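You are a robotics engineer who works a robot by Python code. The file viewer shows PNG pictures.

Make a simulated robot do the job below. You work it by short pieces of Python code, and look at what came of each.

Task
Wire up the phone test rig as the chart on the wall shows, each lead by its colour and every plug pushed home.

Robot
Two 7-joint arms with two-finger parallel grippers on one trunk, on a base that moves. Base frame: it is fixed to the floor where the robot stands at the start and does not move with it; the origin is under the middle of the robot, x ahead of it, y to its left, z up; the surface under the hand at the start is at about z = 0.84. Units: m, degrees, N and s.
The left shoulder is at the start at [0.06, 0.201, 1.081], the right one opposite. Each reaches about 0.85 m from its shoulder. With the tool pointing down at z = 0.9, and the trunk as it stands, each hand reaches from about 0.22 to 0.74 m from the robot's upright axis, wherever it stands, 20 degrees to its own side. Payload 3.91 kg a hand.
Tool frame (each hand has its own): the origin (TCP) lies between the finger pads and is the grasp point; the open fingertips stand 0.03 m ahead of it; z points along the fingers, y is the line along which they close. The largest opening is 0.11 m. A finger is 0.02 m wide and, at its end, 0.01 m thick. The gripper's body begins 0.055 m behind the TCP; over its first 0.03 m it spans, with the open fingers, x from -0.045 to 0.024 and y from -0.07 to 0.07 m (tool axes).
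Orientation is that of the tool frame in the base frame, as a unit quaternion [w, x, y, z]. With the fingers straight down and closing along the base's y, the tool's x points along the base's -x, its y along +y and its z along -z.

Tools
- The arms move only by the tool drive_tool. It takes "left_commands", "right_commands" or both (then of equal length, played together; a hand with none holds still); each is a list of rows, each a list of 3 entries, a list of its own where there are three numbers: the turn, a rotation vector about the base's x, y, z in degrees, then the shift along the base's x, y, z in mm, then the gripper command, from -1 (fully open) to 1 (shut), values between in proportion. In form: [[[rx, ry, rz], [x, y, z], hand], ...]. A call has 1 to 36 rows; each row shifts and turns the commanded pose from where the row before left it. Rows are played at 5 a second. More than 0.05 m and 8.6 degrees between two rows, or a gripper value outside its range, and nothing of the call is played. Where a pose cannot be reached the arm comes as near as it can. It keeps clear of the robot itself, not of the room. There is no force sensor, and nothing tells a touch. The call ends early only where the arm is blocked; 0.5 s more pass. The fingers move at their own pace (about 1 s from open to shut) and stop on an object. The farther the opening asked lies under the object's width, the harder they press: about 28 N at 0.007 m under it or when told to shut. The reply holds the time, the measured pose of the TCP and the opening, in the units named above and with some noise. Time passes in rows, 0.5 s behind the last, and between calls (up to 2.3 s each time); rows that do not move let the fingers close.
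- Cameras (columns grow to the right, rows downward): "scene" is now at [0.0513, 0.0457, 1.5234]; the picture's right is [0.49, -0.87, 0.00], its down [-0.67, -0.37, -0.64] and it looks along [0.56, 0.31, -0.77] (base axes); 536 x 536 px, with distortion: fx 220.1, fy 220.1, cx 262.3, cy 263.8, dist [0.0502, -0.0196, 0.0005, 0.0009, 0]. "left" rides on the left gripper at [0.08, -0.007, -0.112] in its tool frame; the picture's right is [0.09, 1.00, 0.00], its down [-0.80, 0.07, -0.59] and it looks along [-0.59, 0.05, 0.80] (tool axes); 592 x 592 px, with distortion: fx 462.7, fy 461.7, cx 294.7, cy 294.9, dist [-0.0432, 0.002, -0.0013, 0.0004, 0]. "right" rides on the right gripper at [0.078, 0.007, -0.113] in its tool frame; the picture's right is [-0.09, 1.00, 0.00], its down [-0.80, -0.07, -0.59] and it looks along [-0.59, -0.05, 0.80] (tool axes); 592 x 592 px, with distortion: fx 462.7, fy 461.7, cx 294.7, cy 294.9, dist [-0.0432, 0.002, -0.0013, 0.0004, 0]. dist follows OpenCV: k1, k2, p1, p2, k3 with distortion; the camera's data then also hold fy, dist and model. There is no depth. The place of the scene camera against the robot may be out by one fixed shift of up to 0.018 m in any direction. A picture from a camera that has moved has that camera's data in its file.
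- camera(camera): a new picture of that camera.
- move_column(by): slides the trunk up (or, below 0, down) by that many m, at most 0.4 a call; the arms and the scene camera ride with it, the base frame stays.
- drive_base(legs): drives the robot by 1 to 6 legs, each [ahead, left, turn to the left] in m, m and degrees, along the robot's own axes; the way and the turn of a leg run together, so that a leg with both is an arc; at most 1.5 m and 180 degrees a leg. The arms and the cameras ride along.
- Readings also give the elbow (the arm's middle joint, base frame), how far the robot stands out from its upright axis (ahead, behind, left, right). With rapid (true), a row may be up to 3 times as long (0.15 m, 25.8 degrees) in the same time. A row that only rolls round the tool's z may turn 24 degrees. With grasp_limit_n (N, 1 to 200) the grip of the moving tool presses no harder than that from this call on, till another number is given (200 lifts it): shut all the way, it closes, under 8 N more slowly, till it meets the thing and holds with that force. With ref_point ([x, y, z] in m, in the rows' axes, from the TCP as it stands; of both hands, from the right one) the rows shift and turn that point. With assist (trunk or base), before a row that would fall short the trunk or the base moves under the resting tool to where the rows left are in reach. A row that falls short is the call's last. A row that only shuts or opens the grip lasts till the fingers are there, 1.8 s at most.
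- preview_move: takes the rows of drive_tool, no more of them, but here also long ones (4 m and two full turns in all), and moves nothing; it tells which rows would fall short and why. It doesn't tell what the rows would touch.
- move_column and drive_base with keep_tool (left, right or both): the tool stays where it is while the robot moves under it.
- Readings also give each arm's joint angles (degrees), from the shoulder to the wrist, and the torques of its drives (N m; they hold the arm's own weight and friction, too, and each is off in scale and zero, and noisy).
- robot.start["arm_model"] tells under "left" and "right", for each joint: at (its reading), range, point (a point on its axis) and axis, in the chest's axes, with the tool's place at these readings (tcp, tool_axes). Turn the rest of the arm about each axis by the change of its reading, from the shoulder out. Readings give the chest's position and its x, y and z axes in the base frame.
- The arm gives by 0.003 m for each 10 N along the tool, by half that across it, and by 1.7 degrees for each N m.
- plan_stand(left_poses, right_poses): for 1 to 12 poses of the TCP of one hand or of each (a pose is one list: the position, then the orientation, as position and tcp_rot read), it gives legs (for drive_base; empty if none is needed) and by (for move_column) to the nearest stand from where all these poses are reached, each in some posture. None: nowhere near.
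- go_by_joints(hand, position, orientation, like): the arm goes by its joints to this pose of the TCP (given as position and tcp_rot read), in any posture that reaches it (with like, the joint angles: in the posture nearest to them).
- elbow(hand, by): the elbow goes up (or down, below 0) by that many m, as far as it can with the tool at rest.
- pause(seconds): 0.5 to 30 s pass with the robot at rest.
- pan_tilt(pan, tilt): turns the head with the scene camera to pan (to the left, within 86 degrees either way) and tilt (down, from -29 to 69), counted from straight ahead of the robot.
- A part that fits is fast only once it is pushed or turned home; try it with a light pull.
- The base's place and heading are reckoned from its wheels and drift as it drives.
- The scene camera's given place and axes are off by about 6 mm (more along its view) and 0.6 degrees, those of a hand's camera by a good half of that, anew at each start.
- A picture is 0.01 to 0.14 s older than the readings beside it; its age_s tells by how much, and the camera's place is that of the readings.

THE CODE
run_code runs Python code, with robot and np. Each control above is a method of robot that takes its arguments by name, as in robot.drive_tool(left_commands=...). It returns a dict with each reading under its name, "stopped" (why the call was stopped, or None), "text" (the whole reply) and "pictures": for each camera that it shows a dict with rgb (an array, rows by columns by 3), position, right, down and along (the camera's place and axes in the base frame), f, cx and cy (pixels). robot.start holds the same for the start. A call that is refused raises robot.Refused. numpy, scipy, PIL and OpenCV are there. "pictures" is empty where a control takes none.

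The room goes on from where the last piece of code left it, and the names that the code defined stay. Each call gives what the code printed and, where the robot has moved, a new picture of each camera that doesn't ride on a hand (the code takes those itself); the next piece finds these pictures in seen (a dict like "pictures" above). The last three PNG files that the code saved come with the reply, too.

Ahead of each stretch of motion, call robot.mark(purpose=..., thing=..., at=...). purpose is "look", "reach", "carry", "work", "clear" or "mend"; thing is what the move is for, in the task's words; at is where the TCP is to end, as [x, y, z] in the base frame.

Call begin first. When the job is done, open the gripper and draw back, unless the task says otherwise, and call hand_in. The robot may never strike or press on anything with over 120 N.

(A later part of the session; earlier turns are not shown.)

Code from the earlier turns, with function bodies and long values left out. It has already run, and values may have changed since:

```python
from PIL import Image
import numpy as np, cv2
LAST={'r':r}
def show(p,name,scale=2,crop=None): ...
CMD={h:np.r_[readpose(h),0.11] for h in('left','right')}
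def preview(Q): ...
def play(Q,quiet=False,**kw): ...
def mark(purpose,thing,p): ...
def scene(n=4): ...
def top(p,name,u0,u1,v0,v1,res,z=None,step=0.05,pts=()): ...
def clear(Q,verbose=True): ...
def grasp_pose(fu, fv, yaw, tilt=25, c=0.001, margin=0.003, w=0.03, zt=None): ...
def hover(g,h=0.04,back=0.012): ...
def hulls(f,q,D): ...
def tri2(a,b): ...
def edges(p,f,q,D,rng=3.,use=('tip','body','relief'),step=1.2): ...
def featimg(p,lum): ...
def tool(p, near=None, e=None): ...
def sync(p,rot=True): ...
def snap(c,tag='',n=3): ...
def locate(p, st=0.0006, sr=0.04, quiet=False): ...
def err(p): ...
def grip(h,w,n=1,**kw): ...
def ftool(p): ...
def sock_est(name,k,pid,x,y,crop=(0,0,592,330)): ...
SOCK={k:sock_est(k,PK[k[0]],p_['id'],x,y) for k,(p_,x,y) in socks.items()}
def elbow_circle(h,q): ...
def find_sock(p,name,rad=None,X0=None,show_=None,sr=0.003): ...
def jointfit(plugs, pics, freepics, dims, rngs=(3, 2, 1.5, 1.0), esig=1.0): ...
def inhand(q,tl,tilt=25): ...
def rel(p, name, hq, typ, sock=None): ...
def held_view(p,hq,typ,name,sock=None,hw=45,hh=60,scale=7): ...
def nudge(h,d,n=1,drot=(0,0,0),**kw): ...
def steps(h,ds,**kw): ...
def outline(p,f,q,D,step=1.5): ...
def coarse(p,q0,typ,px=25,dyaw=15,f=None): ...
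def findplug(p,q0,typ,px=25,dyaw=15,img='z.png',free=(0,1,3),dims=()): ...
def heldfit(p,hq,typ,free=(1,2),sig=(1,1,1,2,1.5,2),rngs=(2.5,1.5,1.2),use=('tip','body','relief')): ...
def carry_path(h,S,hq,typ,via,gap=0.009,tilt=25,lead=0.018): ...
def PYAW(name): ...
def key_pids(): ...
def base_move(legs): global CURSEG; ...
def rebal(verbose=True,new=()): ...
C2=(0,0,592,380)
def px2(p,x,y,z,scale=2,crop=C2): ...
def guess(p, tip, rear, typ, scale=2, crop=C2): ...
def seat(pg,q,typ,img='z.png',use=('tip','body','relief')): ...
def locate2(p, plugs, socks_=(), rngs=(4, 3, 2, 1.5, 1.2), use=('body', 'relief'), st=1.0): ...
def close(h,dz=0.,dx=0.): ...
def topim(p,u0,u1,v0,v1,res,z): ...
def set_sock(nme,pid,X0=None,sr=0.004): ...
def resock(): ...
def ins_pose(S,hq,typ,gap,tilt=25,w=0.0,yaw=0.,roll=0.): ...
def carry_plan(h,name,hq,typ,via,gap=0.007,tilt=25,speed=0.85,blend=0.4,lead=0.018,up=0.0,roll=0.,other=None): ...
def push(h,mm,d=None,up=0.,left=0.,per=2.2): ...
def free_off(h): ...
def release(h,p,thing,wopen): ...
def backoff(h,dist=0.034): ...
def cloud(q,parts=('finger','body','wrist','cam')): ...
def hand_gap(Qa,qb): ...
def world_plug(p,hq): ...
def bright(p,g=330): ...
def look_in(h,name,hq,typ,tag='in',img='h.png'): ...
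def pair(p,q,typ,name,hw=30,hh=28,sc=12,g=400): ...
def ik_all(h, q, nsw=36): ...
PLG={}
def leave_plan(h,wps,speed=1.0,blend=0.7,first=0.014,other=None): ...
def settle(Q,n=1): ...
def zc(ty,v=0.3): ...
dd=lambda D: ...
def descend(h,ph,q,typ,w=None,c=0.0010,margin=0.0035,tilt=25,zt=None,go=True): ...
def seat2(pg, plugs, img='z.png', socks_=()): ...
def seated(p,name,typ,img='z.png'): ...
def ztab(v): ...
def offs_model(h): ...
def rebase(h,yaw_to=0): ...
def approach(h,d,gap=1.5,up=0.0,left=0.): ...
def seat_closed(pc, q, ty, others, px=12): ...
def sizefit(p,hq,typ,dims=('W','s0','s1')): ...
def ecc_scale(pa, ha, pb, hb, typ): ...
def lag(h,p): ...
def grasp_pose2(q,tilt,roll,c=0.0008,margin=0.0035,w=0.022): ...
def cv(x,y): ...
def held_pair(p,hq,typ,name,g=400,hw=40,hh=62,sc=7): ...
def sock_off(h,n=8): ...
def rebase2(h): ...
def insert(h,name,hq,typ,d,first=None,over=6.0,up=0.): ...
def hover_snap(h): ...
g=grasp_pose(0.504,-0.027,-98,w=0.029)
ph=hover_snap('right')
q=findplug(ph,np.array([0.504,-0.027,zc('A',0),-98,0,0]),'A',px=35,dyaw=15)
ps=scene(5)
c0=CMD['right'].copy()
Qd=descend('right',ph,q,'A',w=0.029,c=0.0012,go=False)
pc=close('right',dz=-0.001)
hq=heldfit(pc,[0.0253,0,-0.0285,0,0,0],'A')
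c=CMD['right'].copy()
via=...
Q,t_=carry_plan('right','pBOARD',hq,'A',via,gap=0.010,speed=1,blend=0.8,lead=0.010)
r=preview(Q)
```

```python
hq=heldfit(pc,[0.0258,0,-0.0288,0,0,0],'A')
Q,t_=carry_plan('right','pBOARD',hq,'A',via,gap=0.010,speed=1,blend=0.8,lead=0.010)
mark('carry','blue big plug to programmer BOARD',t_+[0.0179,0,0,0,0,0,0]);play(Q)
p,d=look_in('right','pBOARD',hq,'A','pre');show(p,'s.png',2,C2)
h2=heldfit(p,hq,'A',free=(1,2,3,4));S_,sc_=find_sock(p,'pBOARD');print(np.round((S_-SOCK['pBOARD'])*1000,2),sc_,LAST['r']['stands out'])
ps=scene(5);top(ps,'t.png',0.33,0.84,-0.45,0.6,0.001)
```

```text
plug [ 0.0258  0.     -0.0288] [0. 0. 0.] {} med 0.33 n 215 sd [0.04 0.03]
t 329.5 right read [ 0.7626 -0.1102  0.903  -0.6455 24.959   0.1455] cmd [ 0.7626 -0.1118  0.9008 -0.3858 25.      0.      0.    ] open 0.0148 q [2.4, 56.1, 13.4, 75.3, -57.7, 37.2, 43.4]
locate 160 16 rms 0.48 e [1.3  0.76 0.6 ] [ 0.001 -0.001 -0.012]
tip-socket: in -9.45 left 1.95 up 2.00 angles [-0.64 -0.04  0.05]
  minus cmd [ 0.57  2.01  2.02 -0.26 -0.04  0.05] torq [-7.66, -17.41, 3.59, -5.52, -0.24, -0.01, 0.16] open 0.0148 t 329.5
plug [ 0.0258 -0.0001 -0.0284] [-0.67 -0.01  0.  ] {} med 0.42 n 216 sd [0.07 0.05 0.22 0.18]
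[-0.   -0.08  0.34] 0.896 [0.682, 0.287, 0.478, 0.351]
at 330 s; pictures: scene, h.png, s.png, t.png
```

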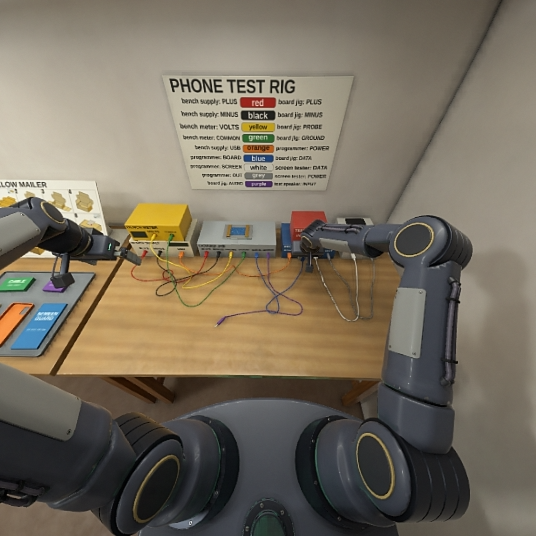

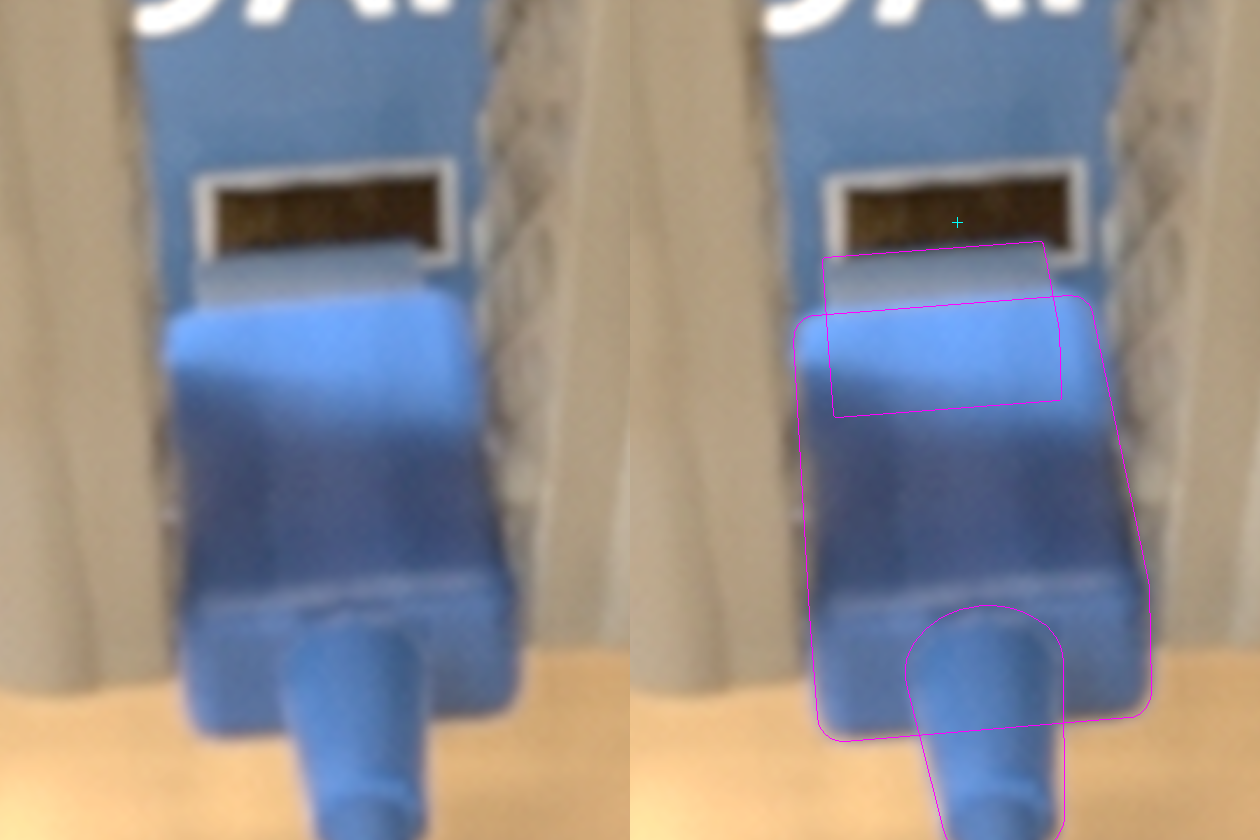

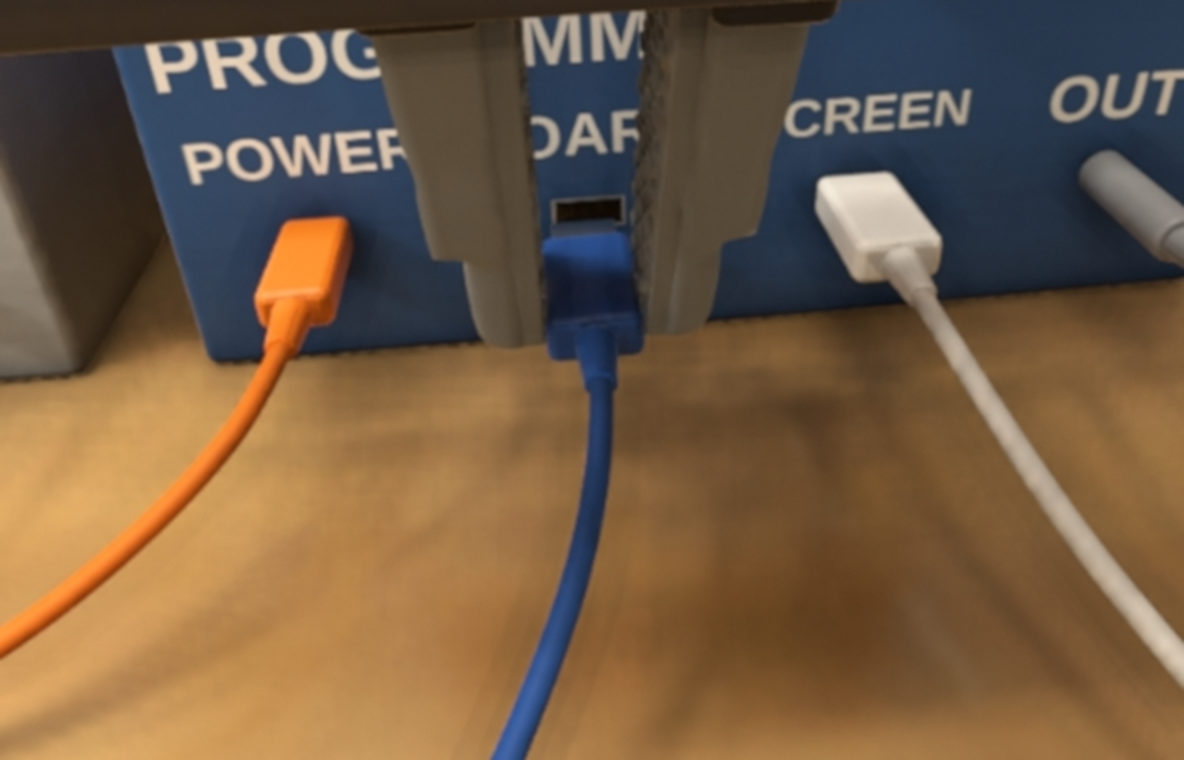

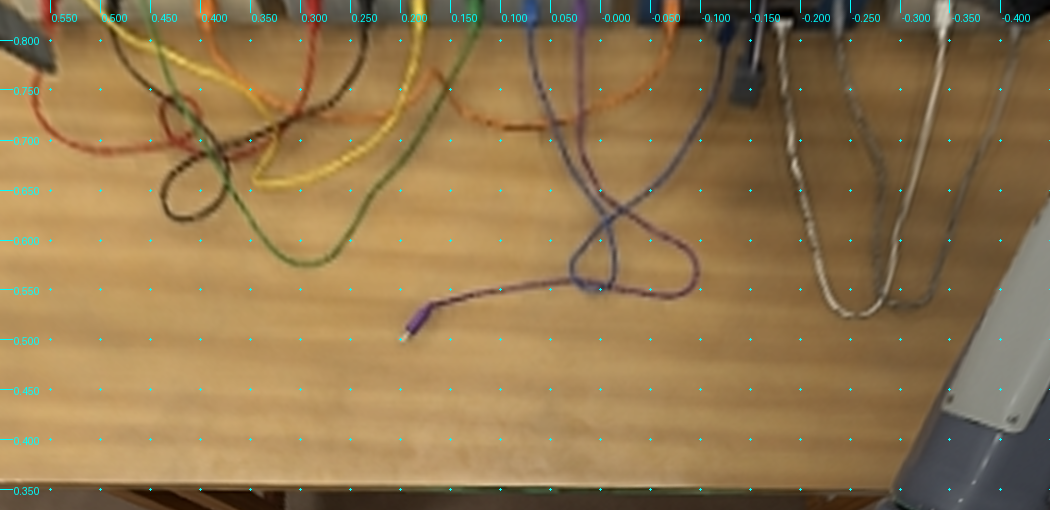

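```python
SOCK['pBOARD'][2]+=0.0001;d=rel(p,'pBOARD',hq,'A')
approach('right',d*[1,0.85,0.7],gap=2.8)
p,d=look_in('right','pBOARD',hq,'A','near')
```

```text
tip-socket: in -9.45 left 1.95 up 1.90 angles [-0.64 -0.04  0.05]
locate 161 14 rms 0.55 e [ 0.43 -0.21 -0.11] [-0.01   0.005 -0.039]
tip-socket: in -3.52 left 0.73 up 1.05 angles [-0.64 -0.09  0.09]
  minus cmd [-0.12  2.43  2.54 -0.25 -0.09  0.09] torq [-7.73, -16.81, 3.56, -6.04, -0.26, -0.01, 0.09] open 0.0148 t 330.5
at 330 s; pictures: scene, h.png
```

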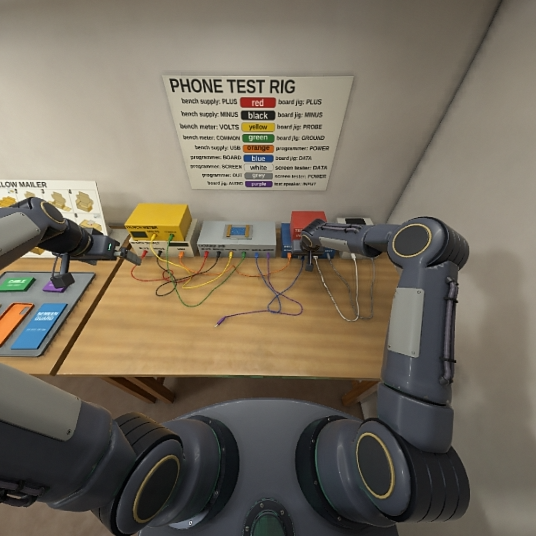

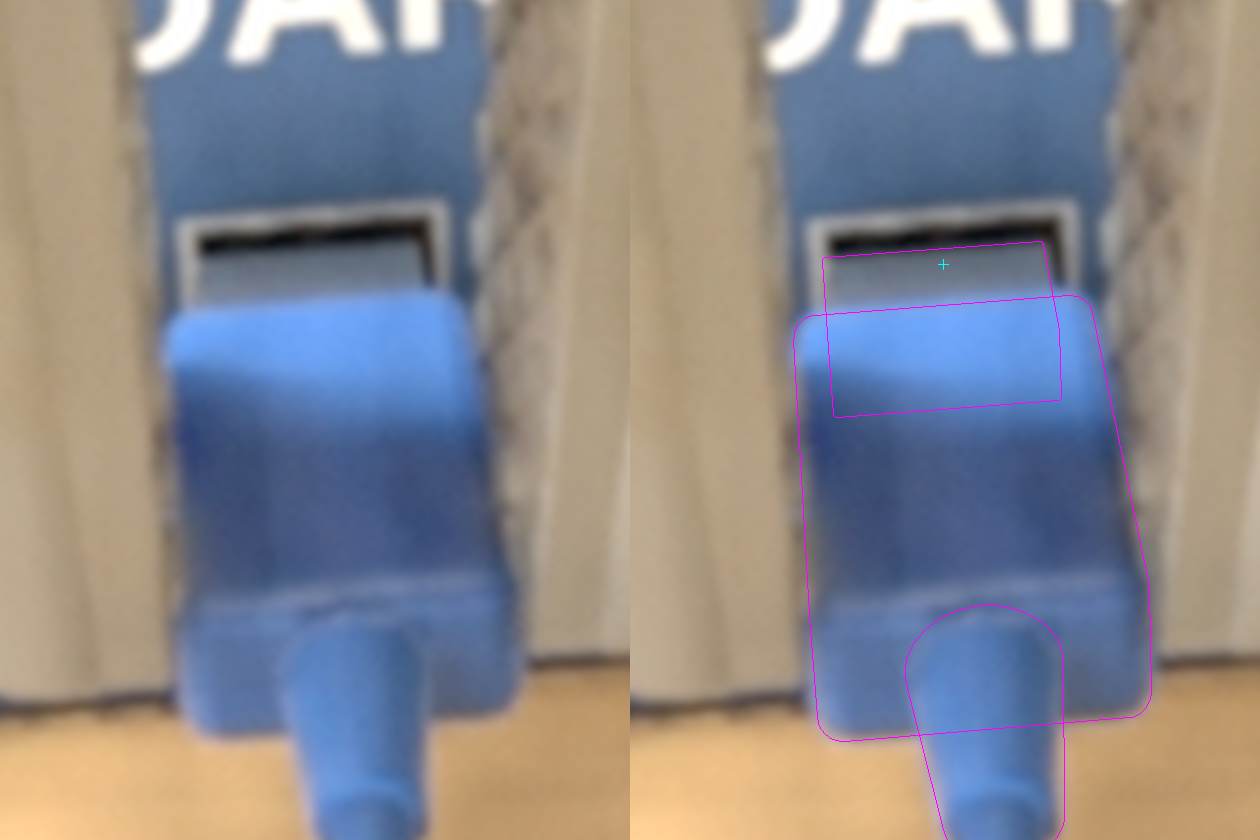

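```python
p,d=insert('right','pBOARD',hq,'A',d,first=9.0,over=5.0,up=0.25)
```

```text
locate 162 16 rms 0.63 e [ 0.14  0.06 -1.2 ] [ 0.024  0.013 -0.038]
tip-socket: in 1.43 left -0.06 up 0.89 angles [-0.52 -0.61  0.11]
  minus cmd [-3.91  2.28  3.48 -0.14 -0.61  0.11] torq [-6.05, -18.68, 3.09, -8.93, -1.03, -1.09, 0.12] open 0.0148 t 331.8
lag 3.7858069914241677
at 332 s; pictures: scene, z.png
```

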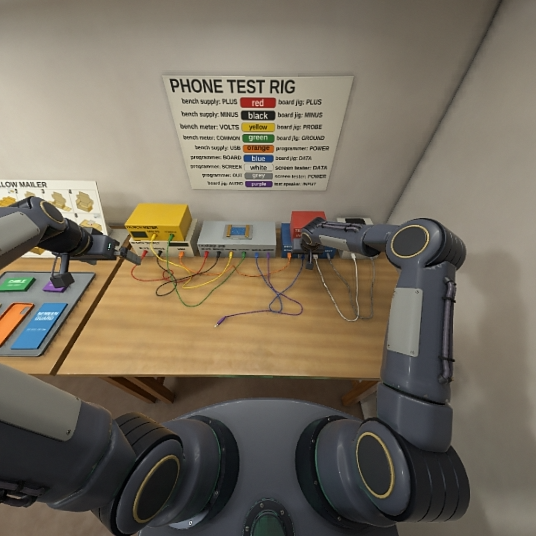

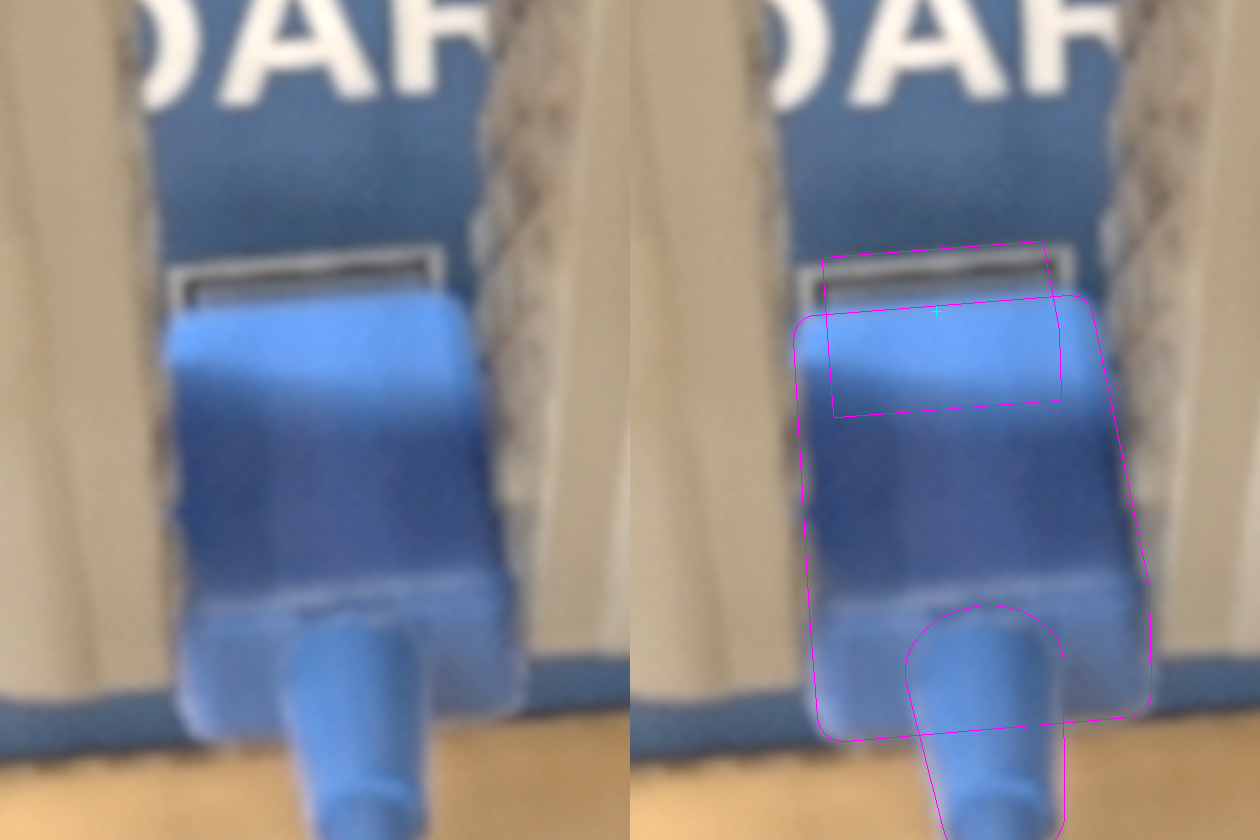

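```python
steps('right',[[2.4,0,0.3],[2.5,0,0],[2.4,0,0]])
p,d=look_in('right','pBOARD',hq,'A','home');print('lag',lag('right',p))
```

```text
locate 163 18 rms 0.55 e [-0.05 -0.42  0.88] [-0.03  -0.001 -0.028]
tip-socket: in 6.47 left -0.12 up 0.83 angles [-0.47 -1.05  0.06]
  minus cmd [-5.95  2.22  3.37 -0.09 -1.05  0.06] torq [-6.28, -19.46, 3.26, -11.32, -1.47, -2.11, 0.14] open 0.0148 t 332.7
lag 5.824732828746182
at 333 s; pictures: scene, h.png
```

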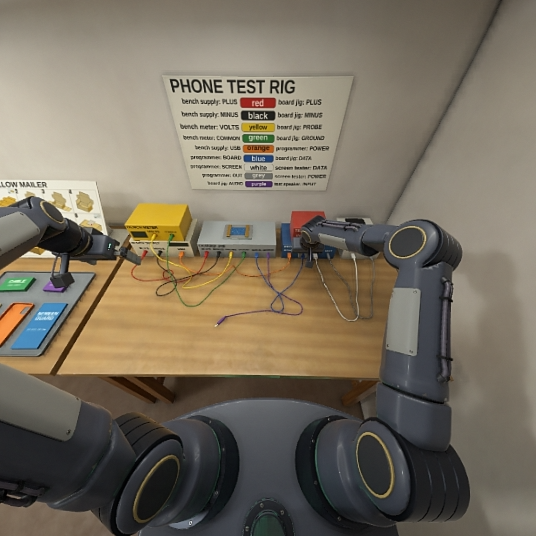

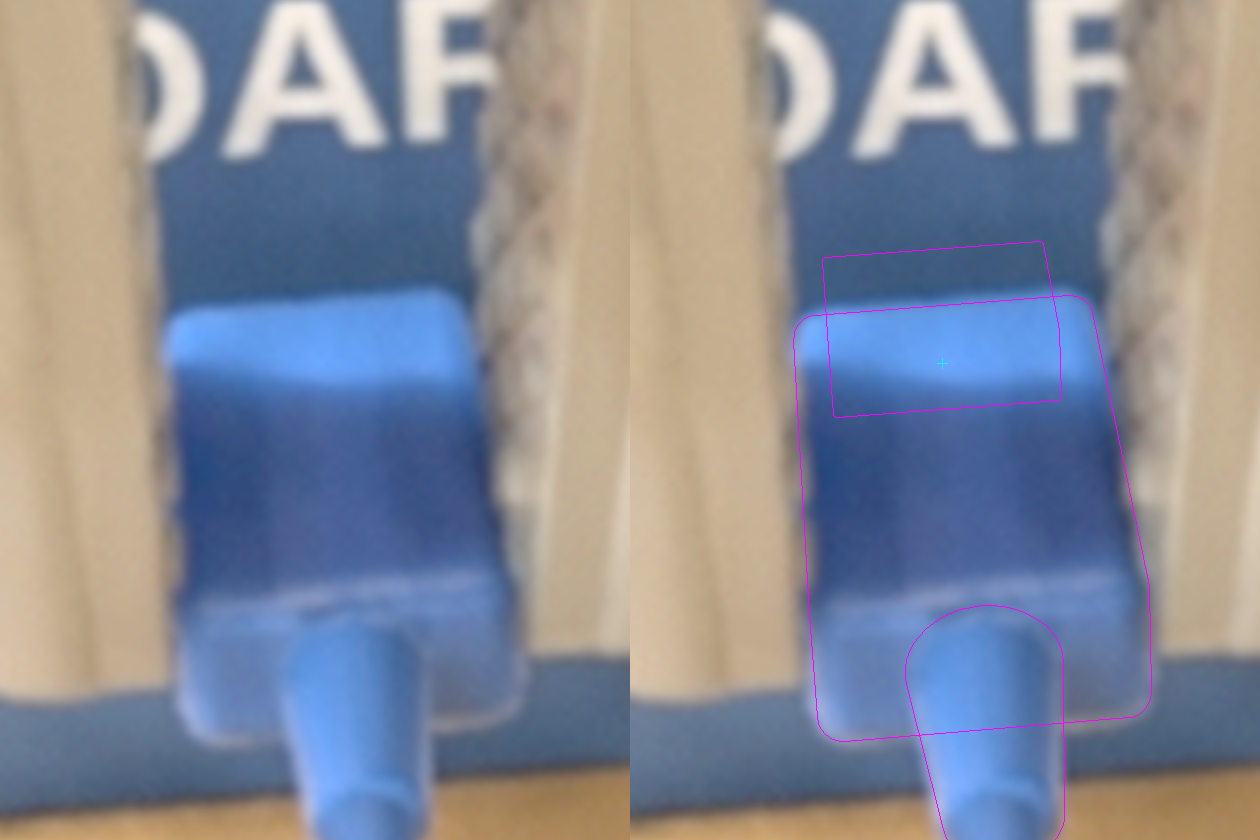

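```python
steps('right',[[1.3,0,0]])
p,d=look_in('right','pBOARD',hq,'A','home',img=None);print('lag',lag('right',p))
g=grasp_pose(0.4977,0.1957,141.5,w=0.022);print(g,ik_all('right',g),elbow_circle('right',g))
```

```text
locate 164 18 rms 0.54 e [-0.02 -0.43  0.87] [-0.027  0.    -0.031]
tip-socket: in 6.49 left -0.13 up 0.82 angles [-0.5  -1.13  0.06]
  minus cmd [-7.19  2.22  3.41 -0.11 -1.13  0.06] torq [-6.79, -19.25, 3.32, -11.58, -1.59, -2.43, 0.14] open 0.0148 t 333.0
lag 7.066015758515065
[  0.5171   0.1803   0.8728 141.5     25.       0.       0.022 ] [(-45, [-63, 85, -60, 76, 70, 81, -144], True), (-30, [-58, 78, -47, 76, 58, 72, -140], True), (-15, [-51, 73, -33, 76, 44, 65, -133], True), (0, [-42, 69, -18, 76, 28, 59, -124], True), (15, [-33, 67, -2, 76, 11, 56, -114], True), (30, [-23, 68, 14, 76, -7, 56, -102], True), (45, [-14, 71, 29, 76, -25, 58, -91], True), (60, [-7, 77, 43, 76, -41, 63, -82], True), (75, [-1, 83, 56, 76, -55, 71, -75], True)] (np.float64(0.512947862241342), array([ 0.3865, -0.0084,  1.0688]), np.float64(0.19935834431233657), np.float64(-0.17334207761839315))
at 333 s; pictures: scene
```

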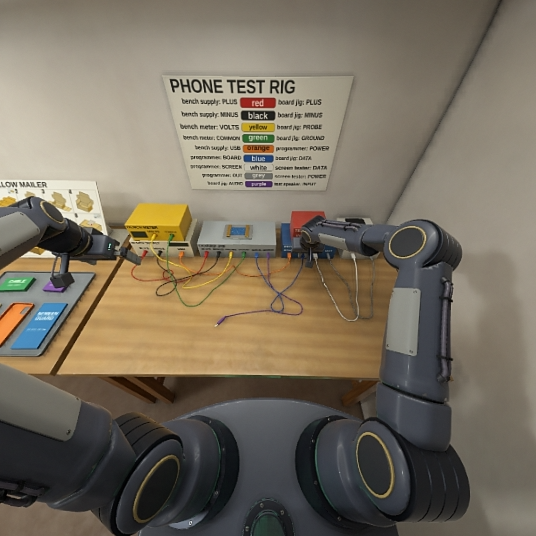

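```python
release('right',p,'blue plug in programmer BOARD',0.028)
hv=hover(g,0.045);hv[6]=0.023
Q=leave_plan('right',[np.array([0.715,-0.085,0.975,20,25,0,0.028]),np.array([0.565,0.125,0.965,115,25,0,0.023]),hv],speed=1.05,blend=0.9);clear(Q['right']);print(hand_gap(Q['right'][::2],CMD['left']));r=preview(Q)
if 'every row' in r['text']:
    mark('reach','purple lead, second plug',g);play(Q)
    ph=hover_snap('right');show(ph,'h.png',2,C2)
    q=findplug(ph,PLG['p2'],'aud',px=30,dyaw=12)
```

```text
clearance [(('finger', 'spk'), np.float64(11.2)), (('finger', 'pro'), np.float64(11.3)), (('body', 'spk'), np.float64(15.3)), (('wrist', 'spk'), np.float64(32.4))]
0.1651503883584054
20 rows: every row is in reach
t 338.3 right read [  0.5251   0.171    0.9172 141.2136  25.1397   0.4764] cmd [  0.5265   0.1728   0.9178 141.5     25.       0.       0.023 ] open 0.0229 q [-2.8, 76.8, 54.8, 75.5, -48.3, 72.8, -76.5]
locate: no features
tool [  0.5276   0.1709   0.918  141.3977  25.0798   0.4732] minus cmd [ 1.18 -1.97  0.15 -0.1   0.08  0.47] open 0.0229
coarse [  0.5023   0.1984   0.8452 139.5662   0.       0.    ] 4.34
plug [0.5024 0.1985 0.8452] [139.59   0.     0.  ] {} med 0.23 n 163 sd [0.08 0.08 0.2 ]
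at 338 s; pictures: scene, h.png, z.png
```

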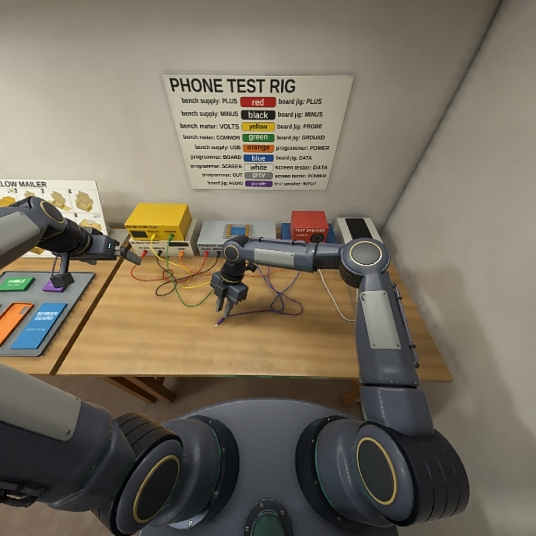

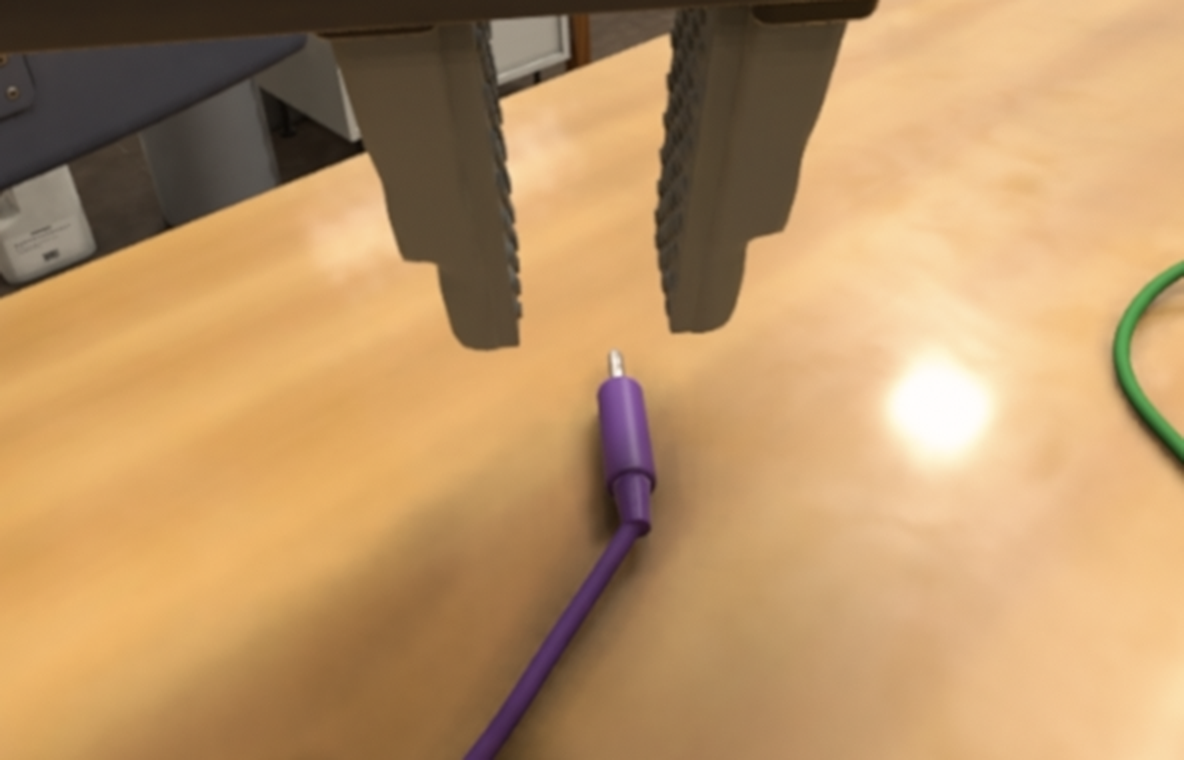

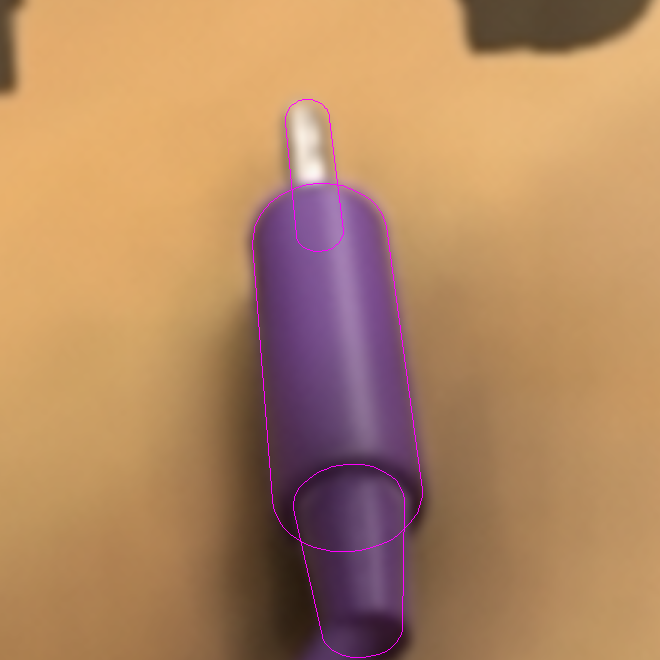

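```python
PLG['p2']=q.copy()
pg=descend('right',ph,q,'aud',w=0.023,c=0.0010)
hz=seat2(pg,[(q,'aud')]);show(pg,'h.png',2,C2)
```

```text
clearance [(('finger', 'table'), np.float64(1.0)), (('cam', 'table'), np.float64(70.0)), (('body', 'table'), np.float64(72.2)), (('wrist', 'table'), np.float64(96.6))]
locate: no features
tool [  0.5224   0.1809   0.8727 139.6294  25.1595  -0.3794] minus cmd [ 0.83 -1.28 -0.14  0.03  0.16 -0.38] open 0.0229
read-cmd [-3.01  1.7  -0.66 -0.11  0.09 -0.34] q [-2.4, 81.6, 52.7, 76.5, -52.3, 66.7, -74.5] torq [-6.65, -15.94, 6.55, -2.36, 0.3, 0.06, 0.1]
shift [-0.59  0.11 -0.42]
tool [  0.5205   0.1833   0.8723 139.6294  25.1595  -0.3794] minus cmd [-1.1   1.16 -0.55  0.03  0.16 -0.38] open 0.0229
inhand [ 0.0236  0.0003 -0.0272 -0.0347 -0.1598  0.3793] tip clearance 0.5 margin 1.8
at 340 s; pictures: scene, z.png, h.png
```

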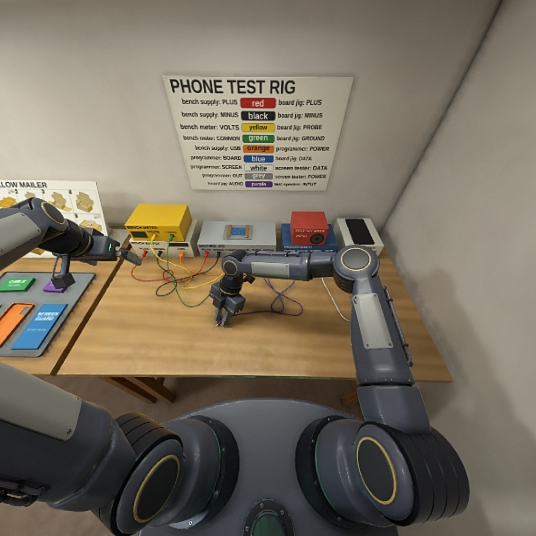

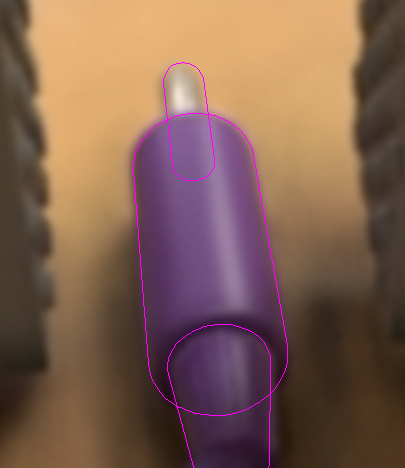

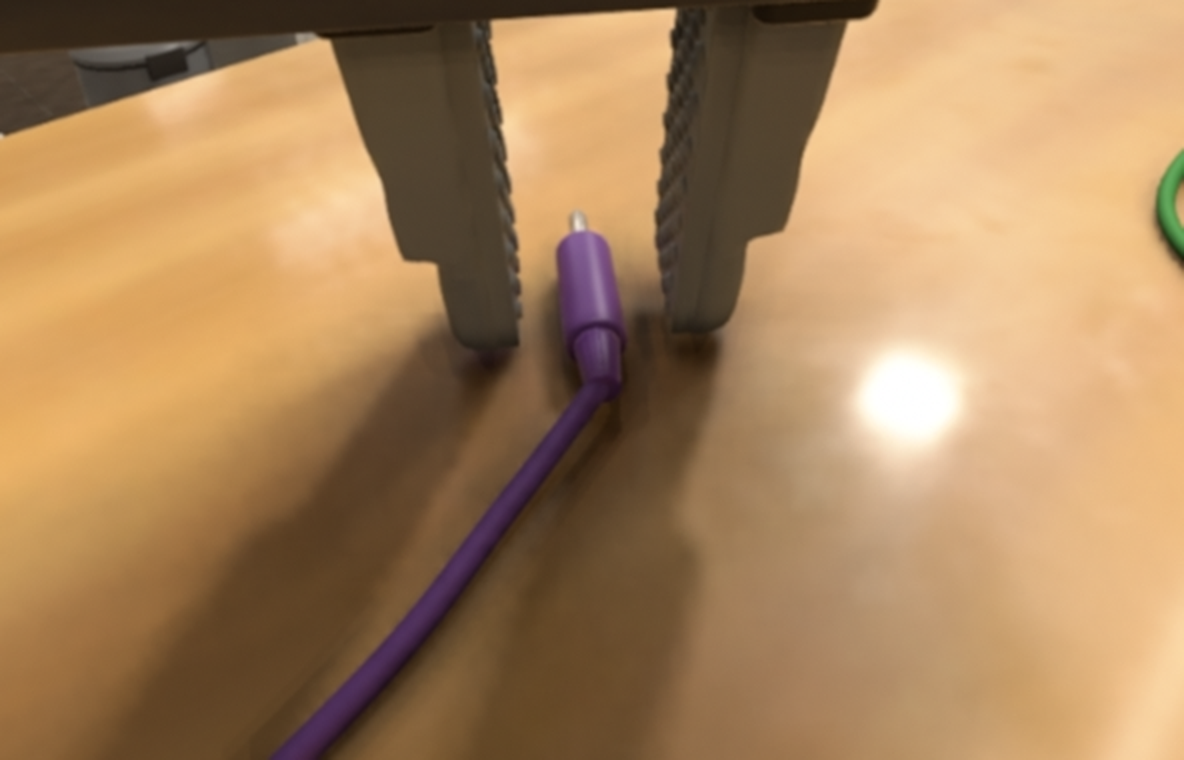

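```python
pc=close('right',dx=-0.0013);pc['tilt']=25;err(pc)
hq=heldfit(pc,[0.0254,0,-0.0276,0,0,0],'aud');h2=heldfit(pc,hq,'aud',free=(0,1,2,3,4),sig=(3,1,3,2,3,2));held_pair(pc,hq,'aud','h.png',g=330)
print(sock_off('right')*1000);rebase2('right');c=CMD['right'].copy()
via=[c+[0.0,-0.004,0.04,-2,0,0,0],np.array([0.505,0.05,0.985,100,25,0,0]),np.array([0.56,-0.07,1.03,55,25,0,0]),np.array([0.69,-0.10,1.005,8,25,0,0])]
Q,t_=carry_plan('right','kINPUT',hq,'aud',via,gap=0.009,speed=1,blend=0.8,lead=0.012)
clear(Q['right']);r=preview(Q)
```

```text
open 0.0084
tool [  0.5226   0.1813   0.8725 139.668   25.2164  -0.3579] minus cmd [-0.   -0.04 -0.32  0.07  0.22 -0.36] open 0.0084
plug [ 0.0254 -0.     -0.0269] [0. 0. 0.] {} med 0.39 n 164 sd [0.04 0.08]
plug [ 0.031  -0.0006 -0.0297] [-0.52  8.43  0.  ] {} med 0.37 n 165 sd [1.27 0.09 0.72 0.2  1.44]
[1.7641 0.1872 0.7386]
rebase2 [-1.   1.9 -0.1]
clearance [(('finger', 'table'), np.float64(16.1)), (('finger', 'spk'), np.float64(25.3)), (('finger', 'pro'), np.float64(45.8)), (('body', 'spk'), np.float64(52.8))]
22 rows: every row is in reach
at 340 s; pictures: scene, h.png
```

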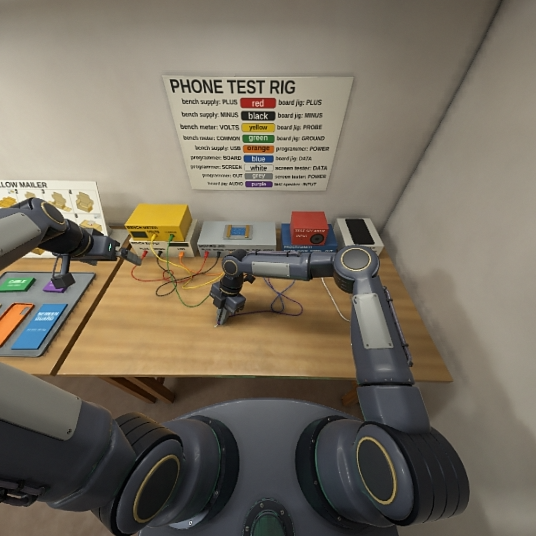

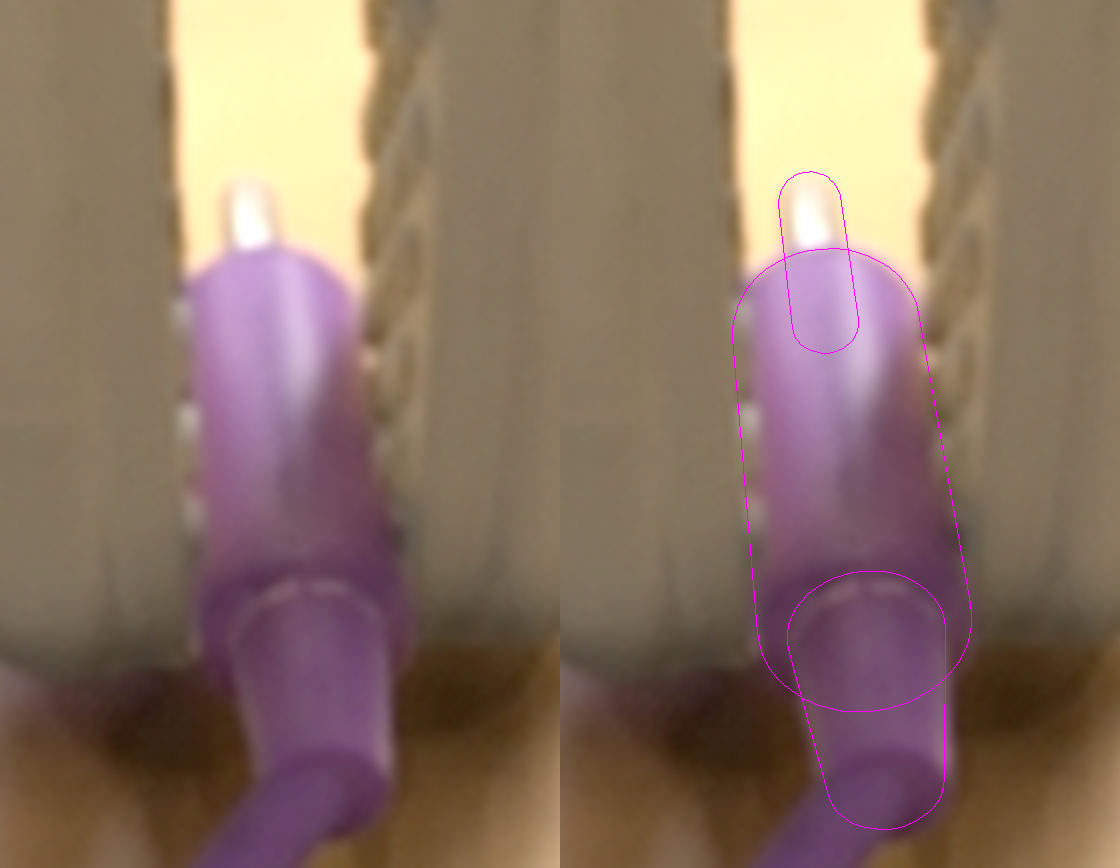

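```python
print(np.round(Q['right'],4))
mark('carry','purple plug to test speaker INPUT',t_+[0.0226,0,0,0,0,0,0]); r=play(Q)
p,d=look_in('right','kINPUT',hq,'aud','pre')
print(find_sock(p,'kINPUT',show_='s.png'),SOCK['kINPUT'])
h2=heldfit(p,hq,'aud');print(np.round(h2,4),np.round(hq,4))
Image.fromarray(p['rgb']).save('r.png')
```

```text
[[  0.5212   0.1785   0.8879 137.9517  25.       0.       0.    ]
 [  0.5194   0.1624   0.9166 132.8307  25.       0.       0.    ]
 [  0.516    0.1356   0.9368 124.9312  25.       0.       0.    ]
 [  0.5126   0.1085   0.9523 117.0317  25.       0.       0.    ]
 [  0.5094   0.0816   0.9672 109.1323  25.       0.       0.    ]
 [  0.5089   0.0558   0.9808 101.2328  25.       0.       0.    ]
 [  0.514    0.0326   0.9912  93.3333  25.       0.       0.    ]
 [  0.5228   0.0112   0.9995  85.4339  25.       0.       0.    ]
 [  0.5325  -0.0099   1.0075  77.5344  25.       0.       0.    ]
 [  0.5422  -0.0309   1.0153  69.6349  25.       0.       0.    ]
 [  0.5525  -0.0511   1.0225  61.7355  25.       0.       0.    ]
 [  0.5663  -0.0667   1.0263  53.836   25.       0.       0.    ]
 [  0.5854  -0.0753   1.0248  45.9365  25.       0.       0.    ]
 [  0.6069  -0.0808   1.021   38.0371  25.       0.       0.    ]
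 [  0.6288  -0.0859   1.0168  30.1376  25.       0.       0.    ]
 [  0.6507  -0.0909   1.0125  22.2381  25.       0.       0.    ]
 [  0.674   -0.0956   1.0072  14.3387  25.       0.       0.    ]
 [  0.7057  -0.0984   0.9966   6.4392  25.       0.       0.    ]
 [  0.7375  -0.0986   0.9846   1.351   25.       0.       0.    ]
 [  0.7524  -0.0985   0.9791  -0.6005  25.       0.       0.    ]
 [  0.7564  -0.0985   0.9791  -0.6005  25.       0.       0.    ]
 [  0.7584  -0.0985   0.9791  -0.6005  25.       0.       0.    ]]
t 345.1 right read [ 0.7569 -0.0985  0.9777 -0.6619 24.9587 -0.4491] cmd [ 0.7584 -0.0985  0.9791 -0.6005 25.      0.      0.    ] open 0.0084 q [3.2, 50.4, 22.5, 74.3, -58.0, 48.3, 41.7]
locate 168 49 rms 0.18 e [ 0.6   0.45 -0.3 ] [-0.011  0.002  0.031]
tip-socket: in -8.85 left -0.26 up -0.67 angles [-0.52 -0.08 -0.37]
  minus cmd [ 0.19 -0.23 -0.62  0.08 -0.08 -0.37] torq [-6.63, -16.21, 4.28, -6.02, -0.31, -0.11, 0.09] open 0.0084 t 345.1
(array([ 0.8064, -0.0992,  0.9522]), 0.874) [ 0.8064 -0.099   0.9522]
plug [ 0.0254  0.0002 -0.0264] [0. 0. 0.] {} med 0.27 n 141 sd [0.04 0.05]
[ 0.0254  0.0002 -0.0264  0.      0.      0.    ] [ 0.0254 -0.     -0.0269  0.      0.      0.    ]
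at 345 s; pictures: scene, h.png, s.png, r.png
```

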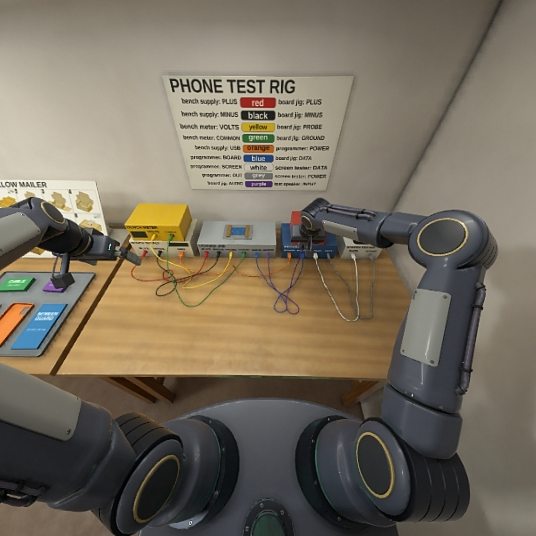

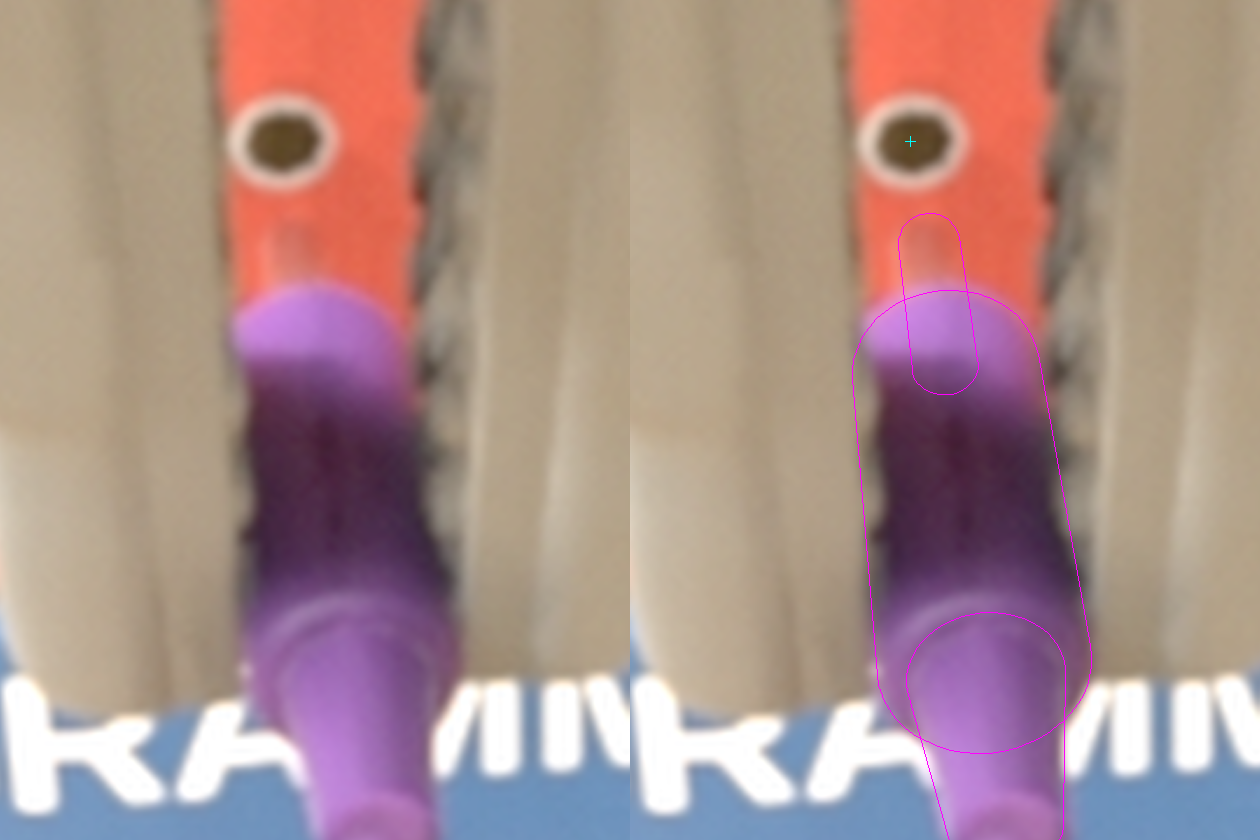

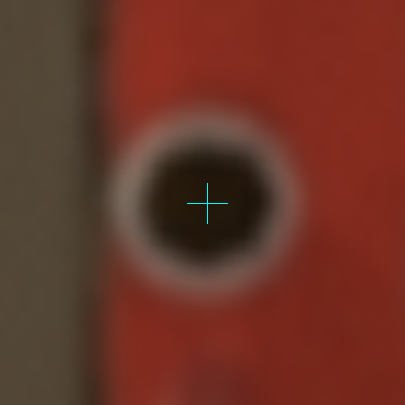

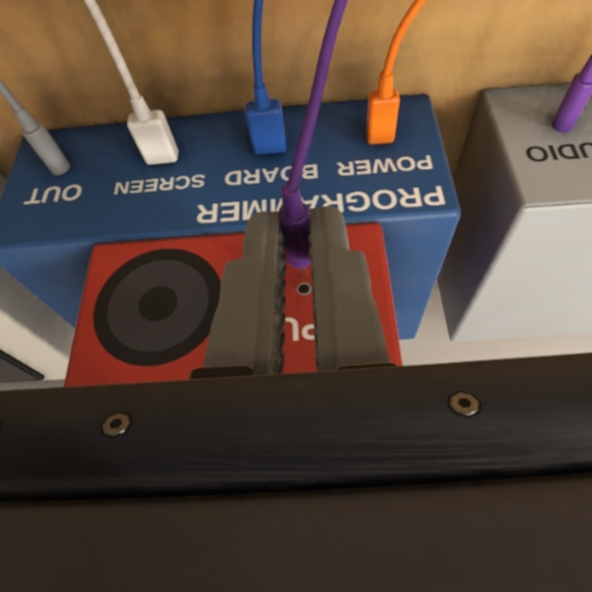

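```python
mark('work','purple plug into test speaker INPUT',t_+[0.0226,0,0,0,0,0,0])
approach('right',d*[1,0.3,0.8],gap=2.5)
p,d=look_in('right','kINPUT',hq,'aud','near')
print(find_sock(p,'kINPUT'),SOCK['kINPUT'])
h2=heldfit(p,hq,'aud');print(np.round(h2,4),np.round(hq,4))
```

```text
locate 169 54 rms 0.21 e [-0.88 -0.22  0.46] [-0.015  0.006 -0.028]
tip-socket: in -2.77 left -0.20 up 0.60 angles [-0.48 -0.11 -0.41]
  minus cmd [-0.07 -0.26  0.13  0.12 -0.11 -0.41] torq [-7.21, -16.07, 4.21, -6.2, -0.28, -0.05, 0.11] open 0.0084 t 346.0
(array([ 0.8064, -0.0991,  0.9525]), 0.595) [ 0.8064 -0.099   0.9522]
plug [ 0.0254  0.0001 -0.0264] [0. 0. 0.] {} med 0.33 n 151 sd [0.03 0.05]
[ 0.0254  0.0001 -0.0264  0.      0.      0.    ] [ 0.0254 -0.     -0.0269  0.      0.      0.    ]
at 346 s; pictures: scene, h.png
```

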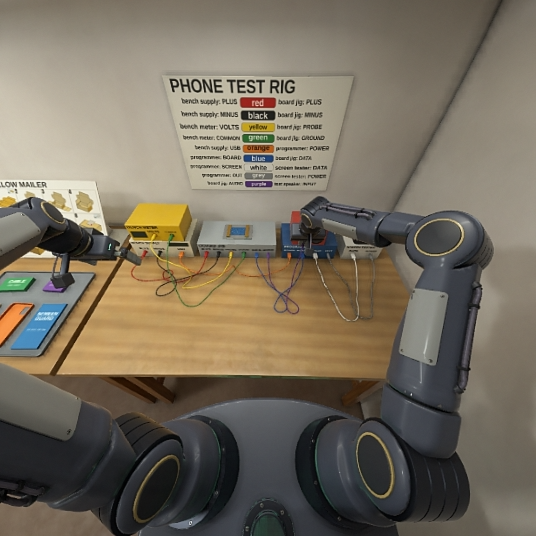

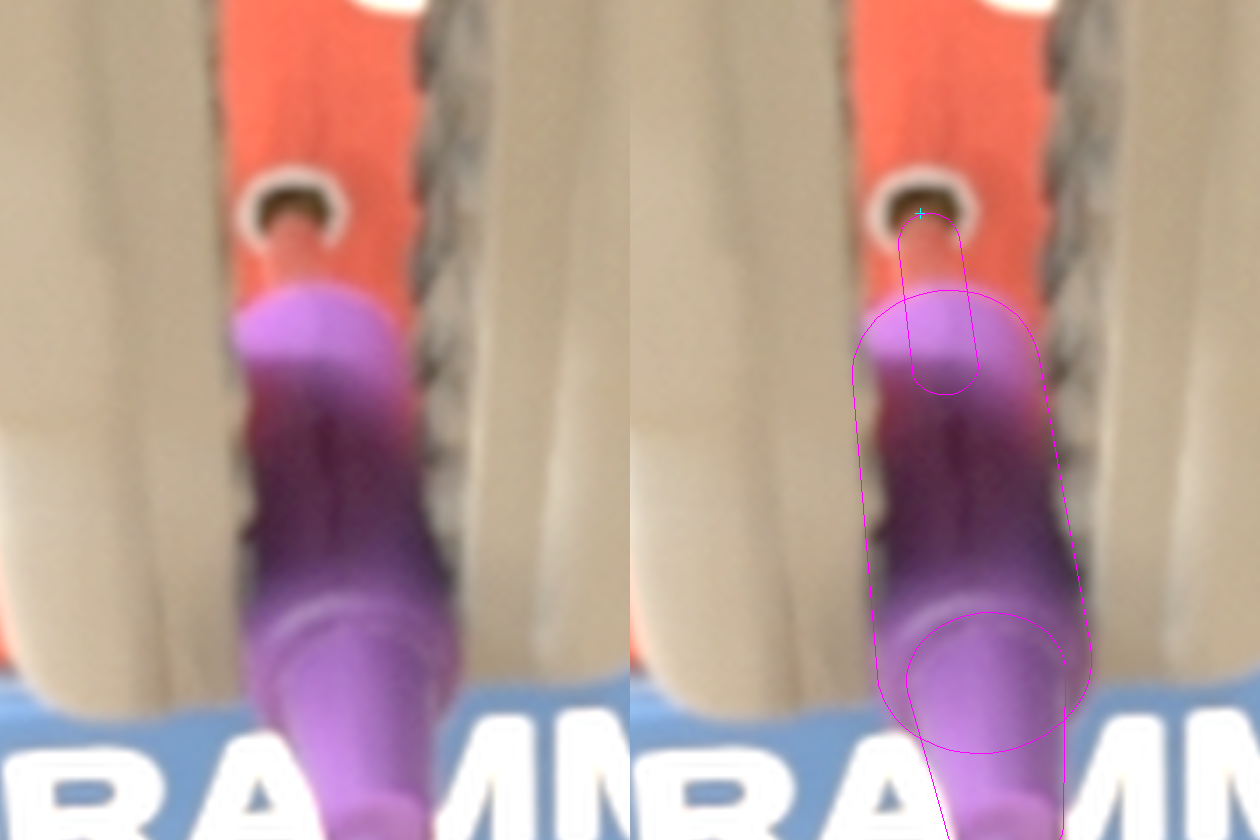

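```python
p,d=insert('right','kINPUT',hq,'aud',d*[1,0.5,1],over=5.5,up=0.4)
print(d, d[0]+1.7*d[2])
```

```text
locate 170 54 rms 0.19 e [-0.34  0.46 -0.19] [ 0.023 -0.005 -0.011]
tip-socket: in 6.19 left -0.37 up 0.09 angles [-0.38 -0.46 -0.3 ]
  minus cmd [-0.72 -0.65  0.06  0.22 -0.46 -0.3 ] torq [-7.06, -17.66, 3.66, -7.22, -0.79, -0.66, 0.18] open 0.0084 t 347.6
lag 0.6538082191621664
locate 171 56 rms 0.20 e [-0.62 -0.08 -1.08] [ 0.058  0.015 -0.032]
tip-socket: in 13.73 left -0.38 up 0.06 angles [-0.41 -0.99 -0.39]
  minus cmd [-5.18 -0.6   0.39  0.19 -0.99 -0.39] torq [-7.54, -19.3, 4.1, -11.34, -1.76, -2.57, 0.08] open 0.0084 t 348.9
lag 5.112242668861899
[13.7327 -0.3816  0.0648] 13.842902992623863
at 349 s; pictures: scene, z.png, h.png
```

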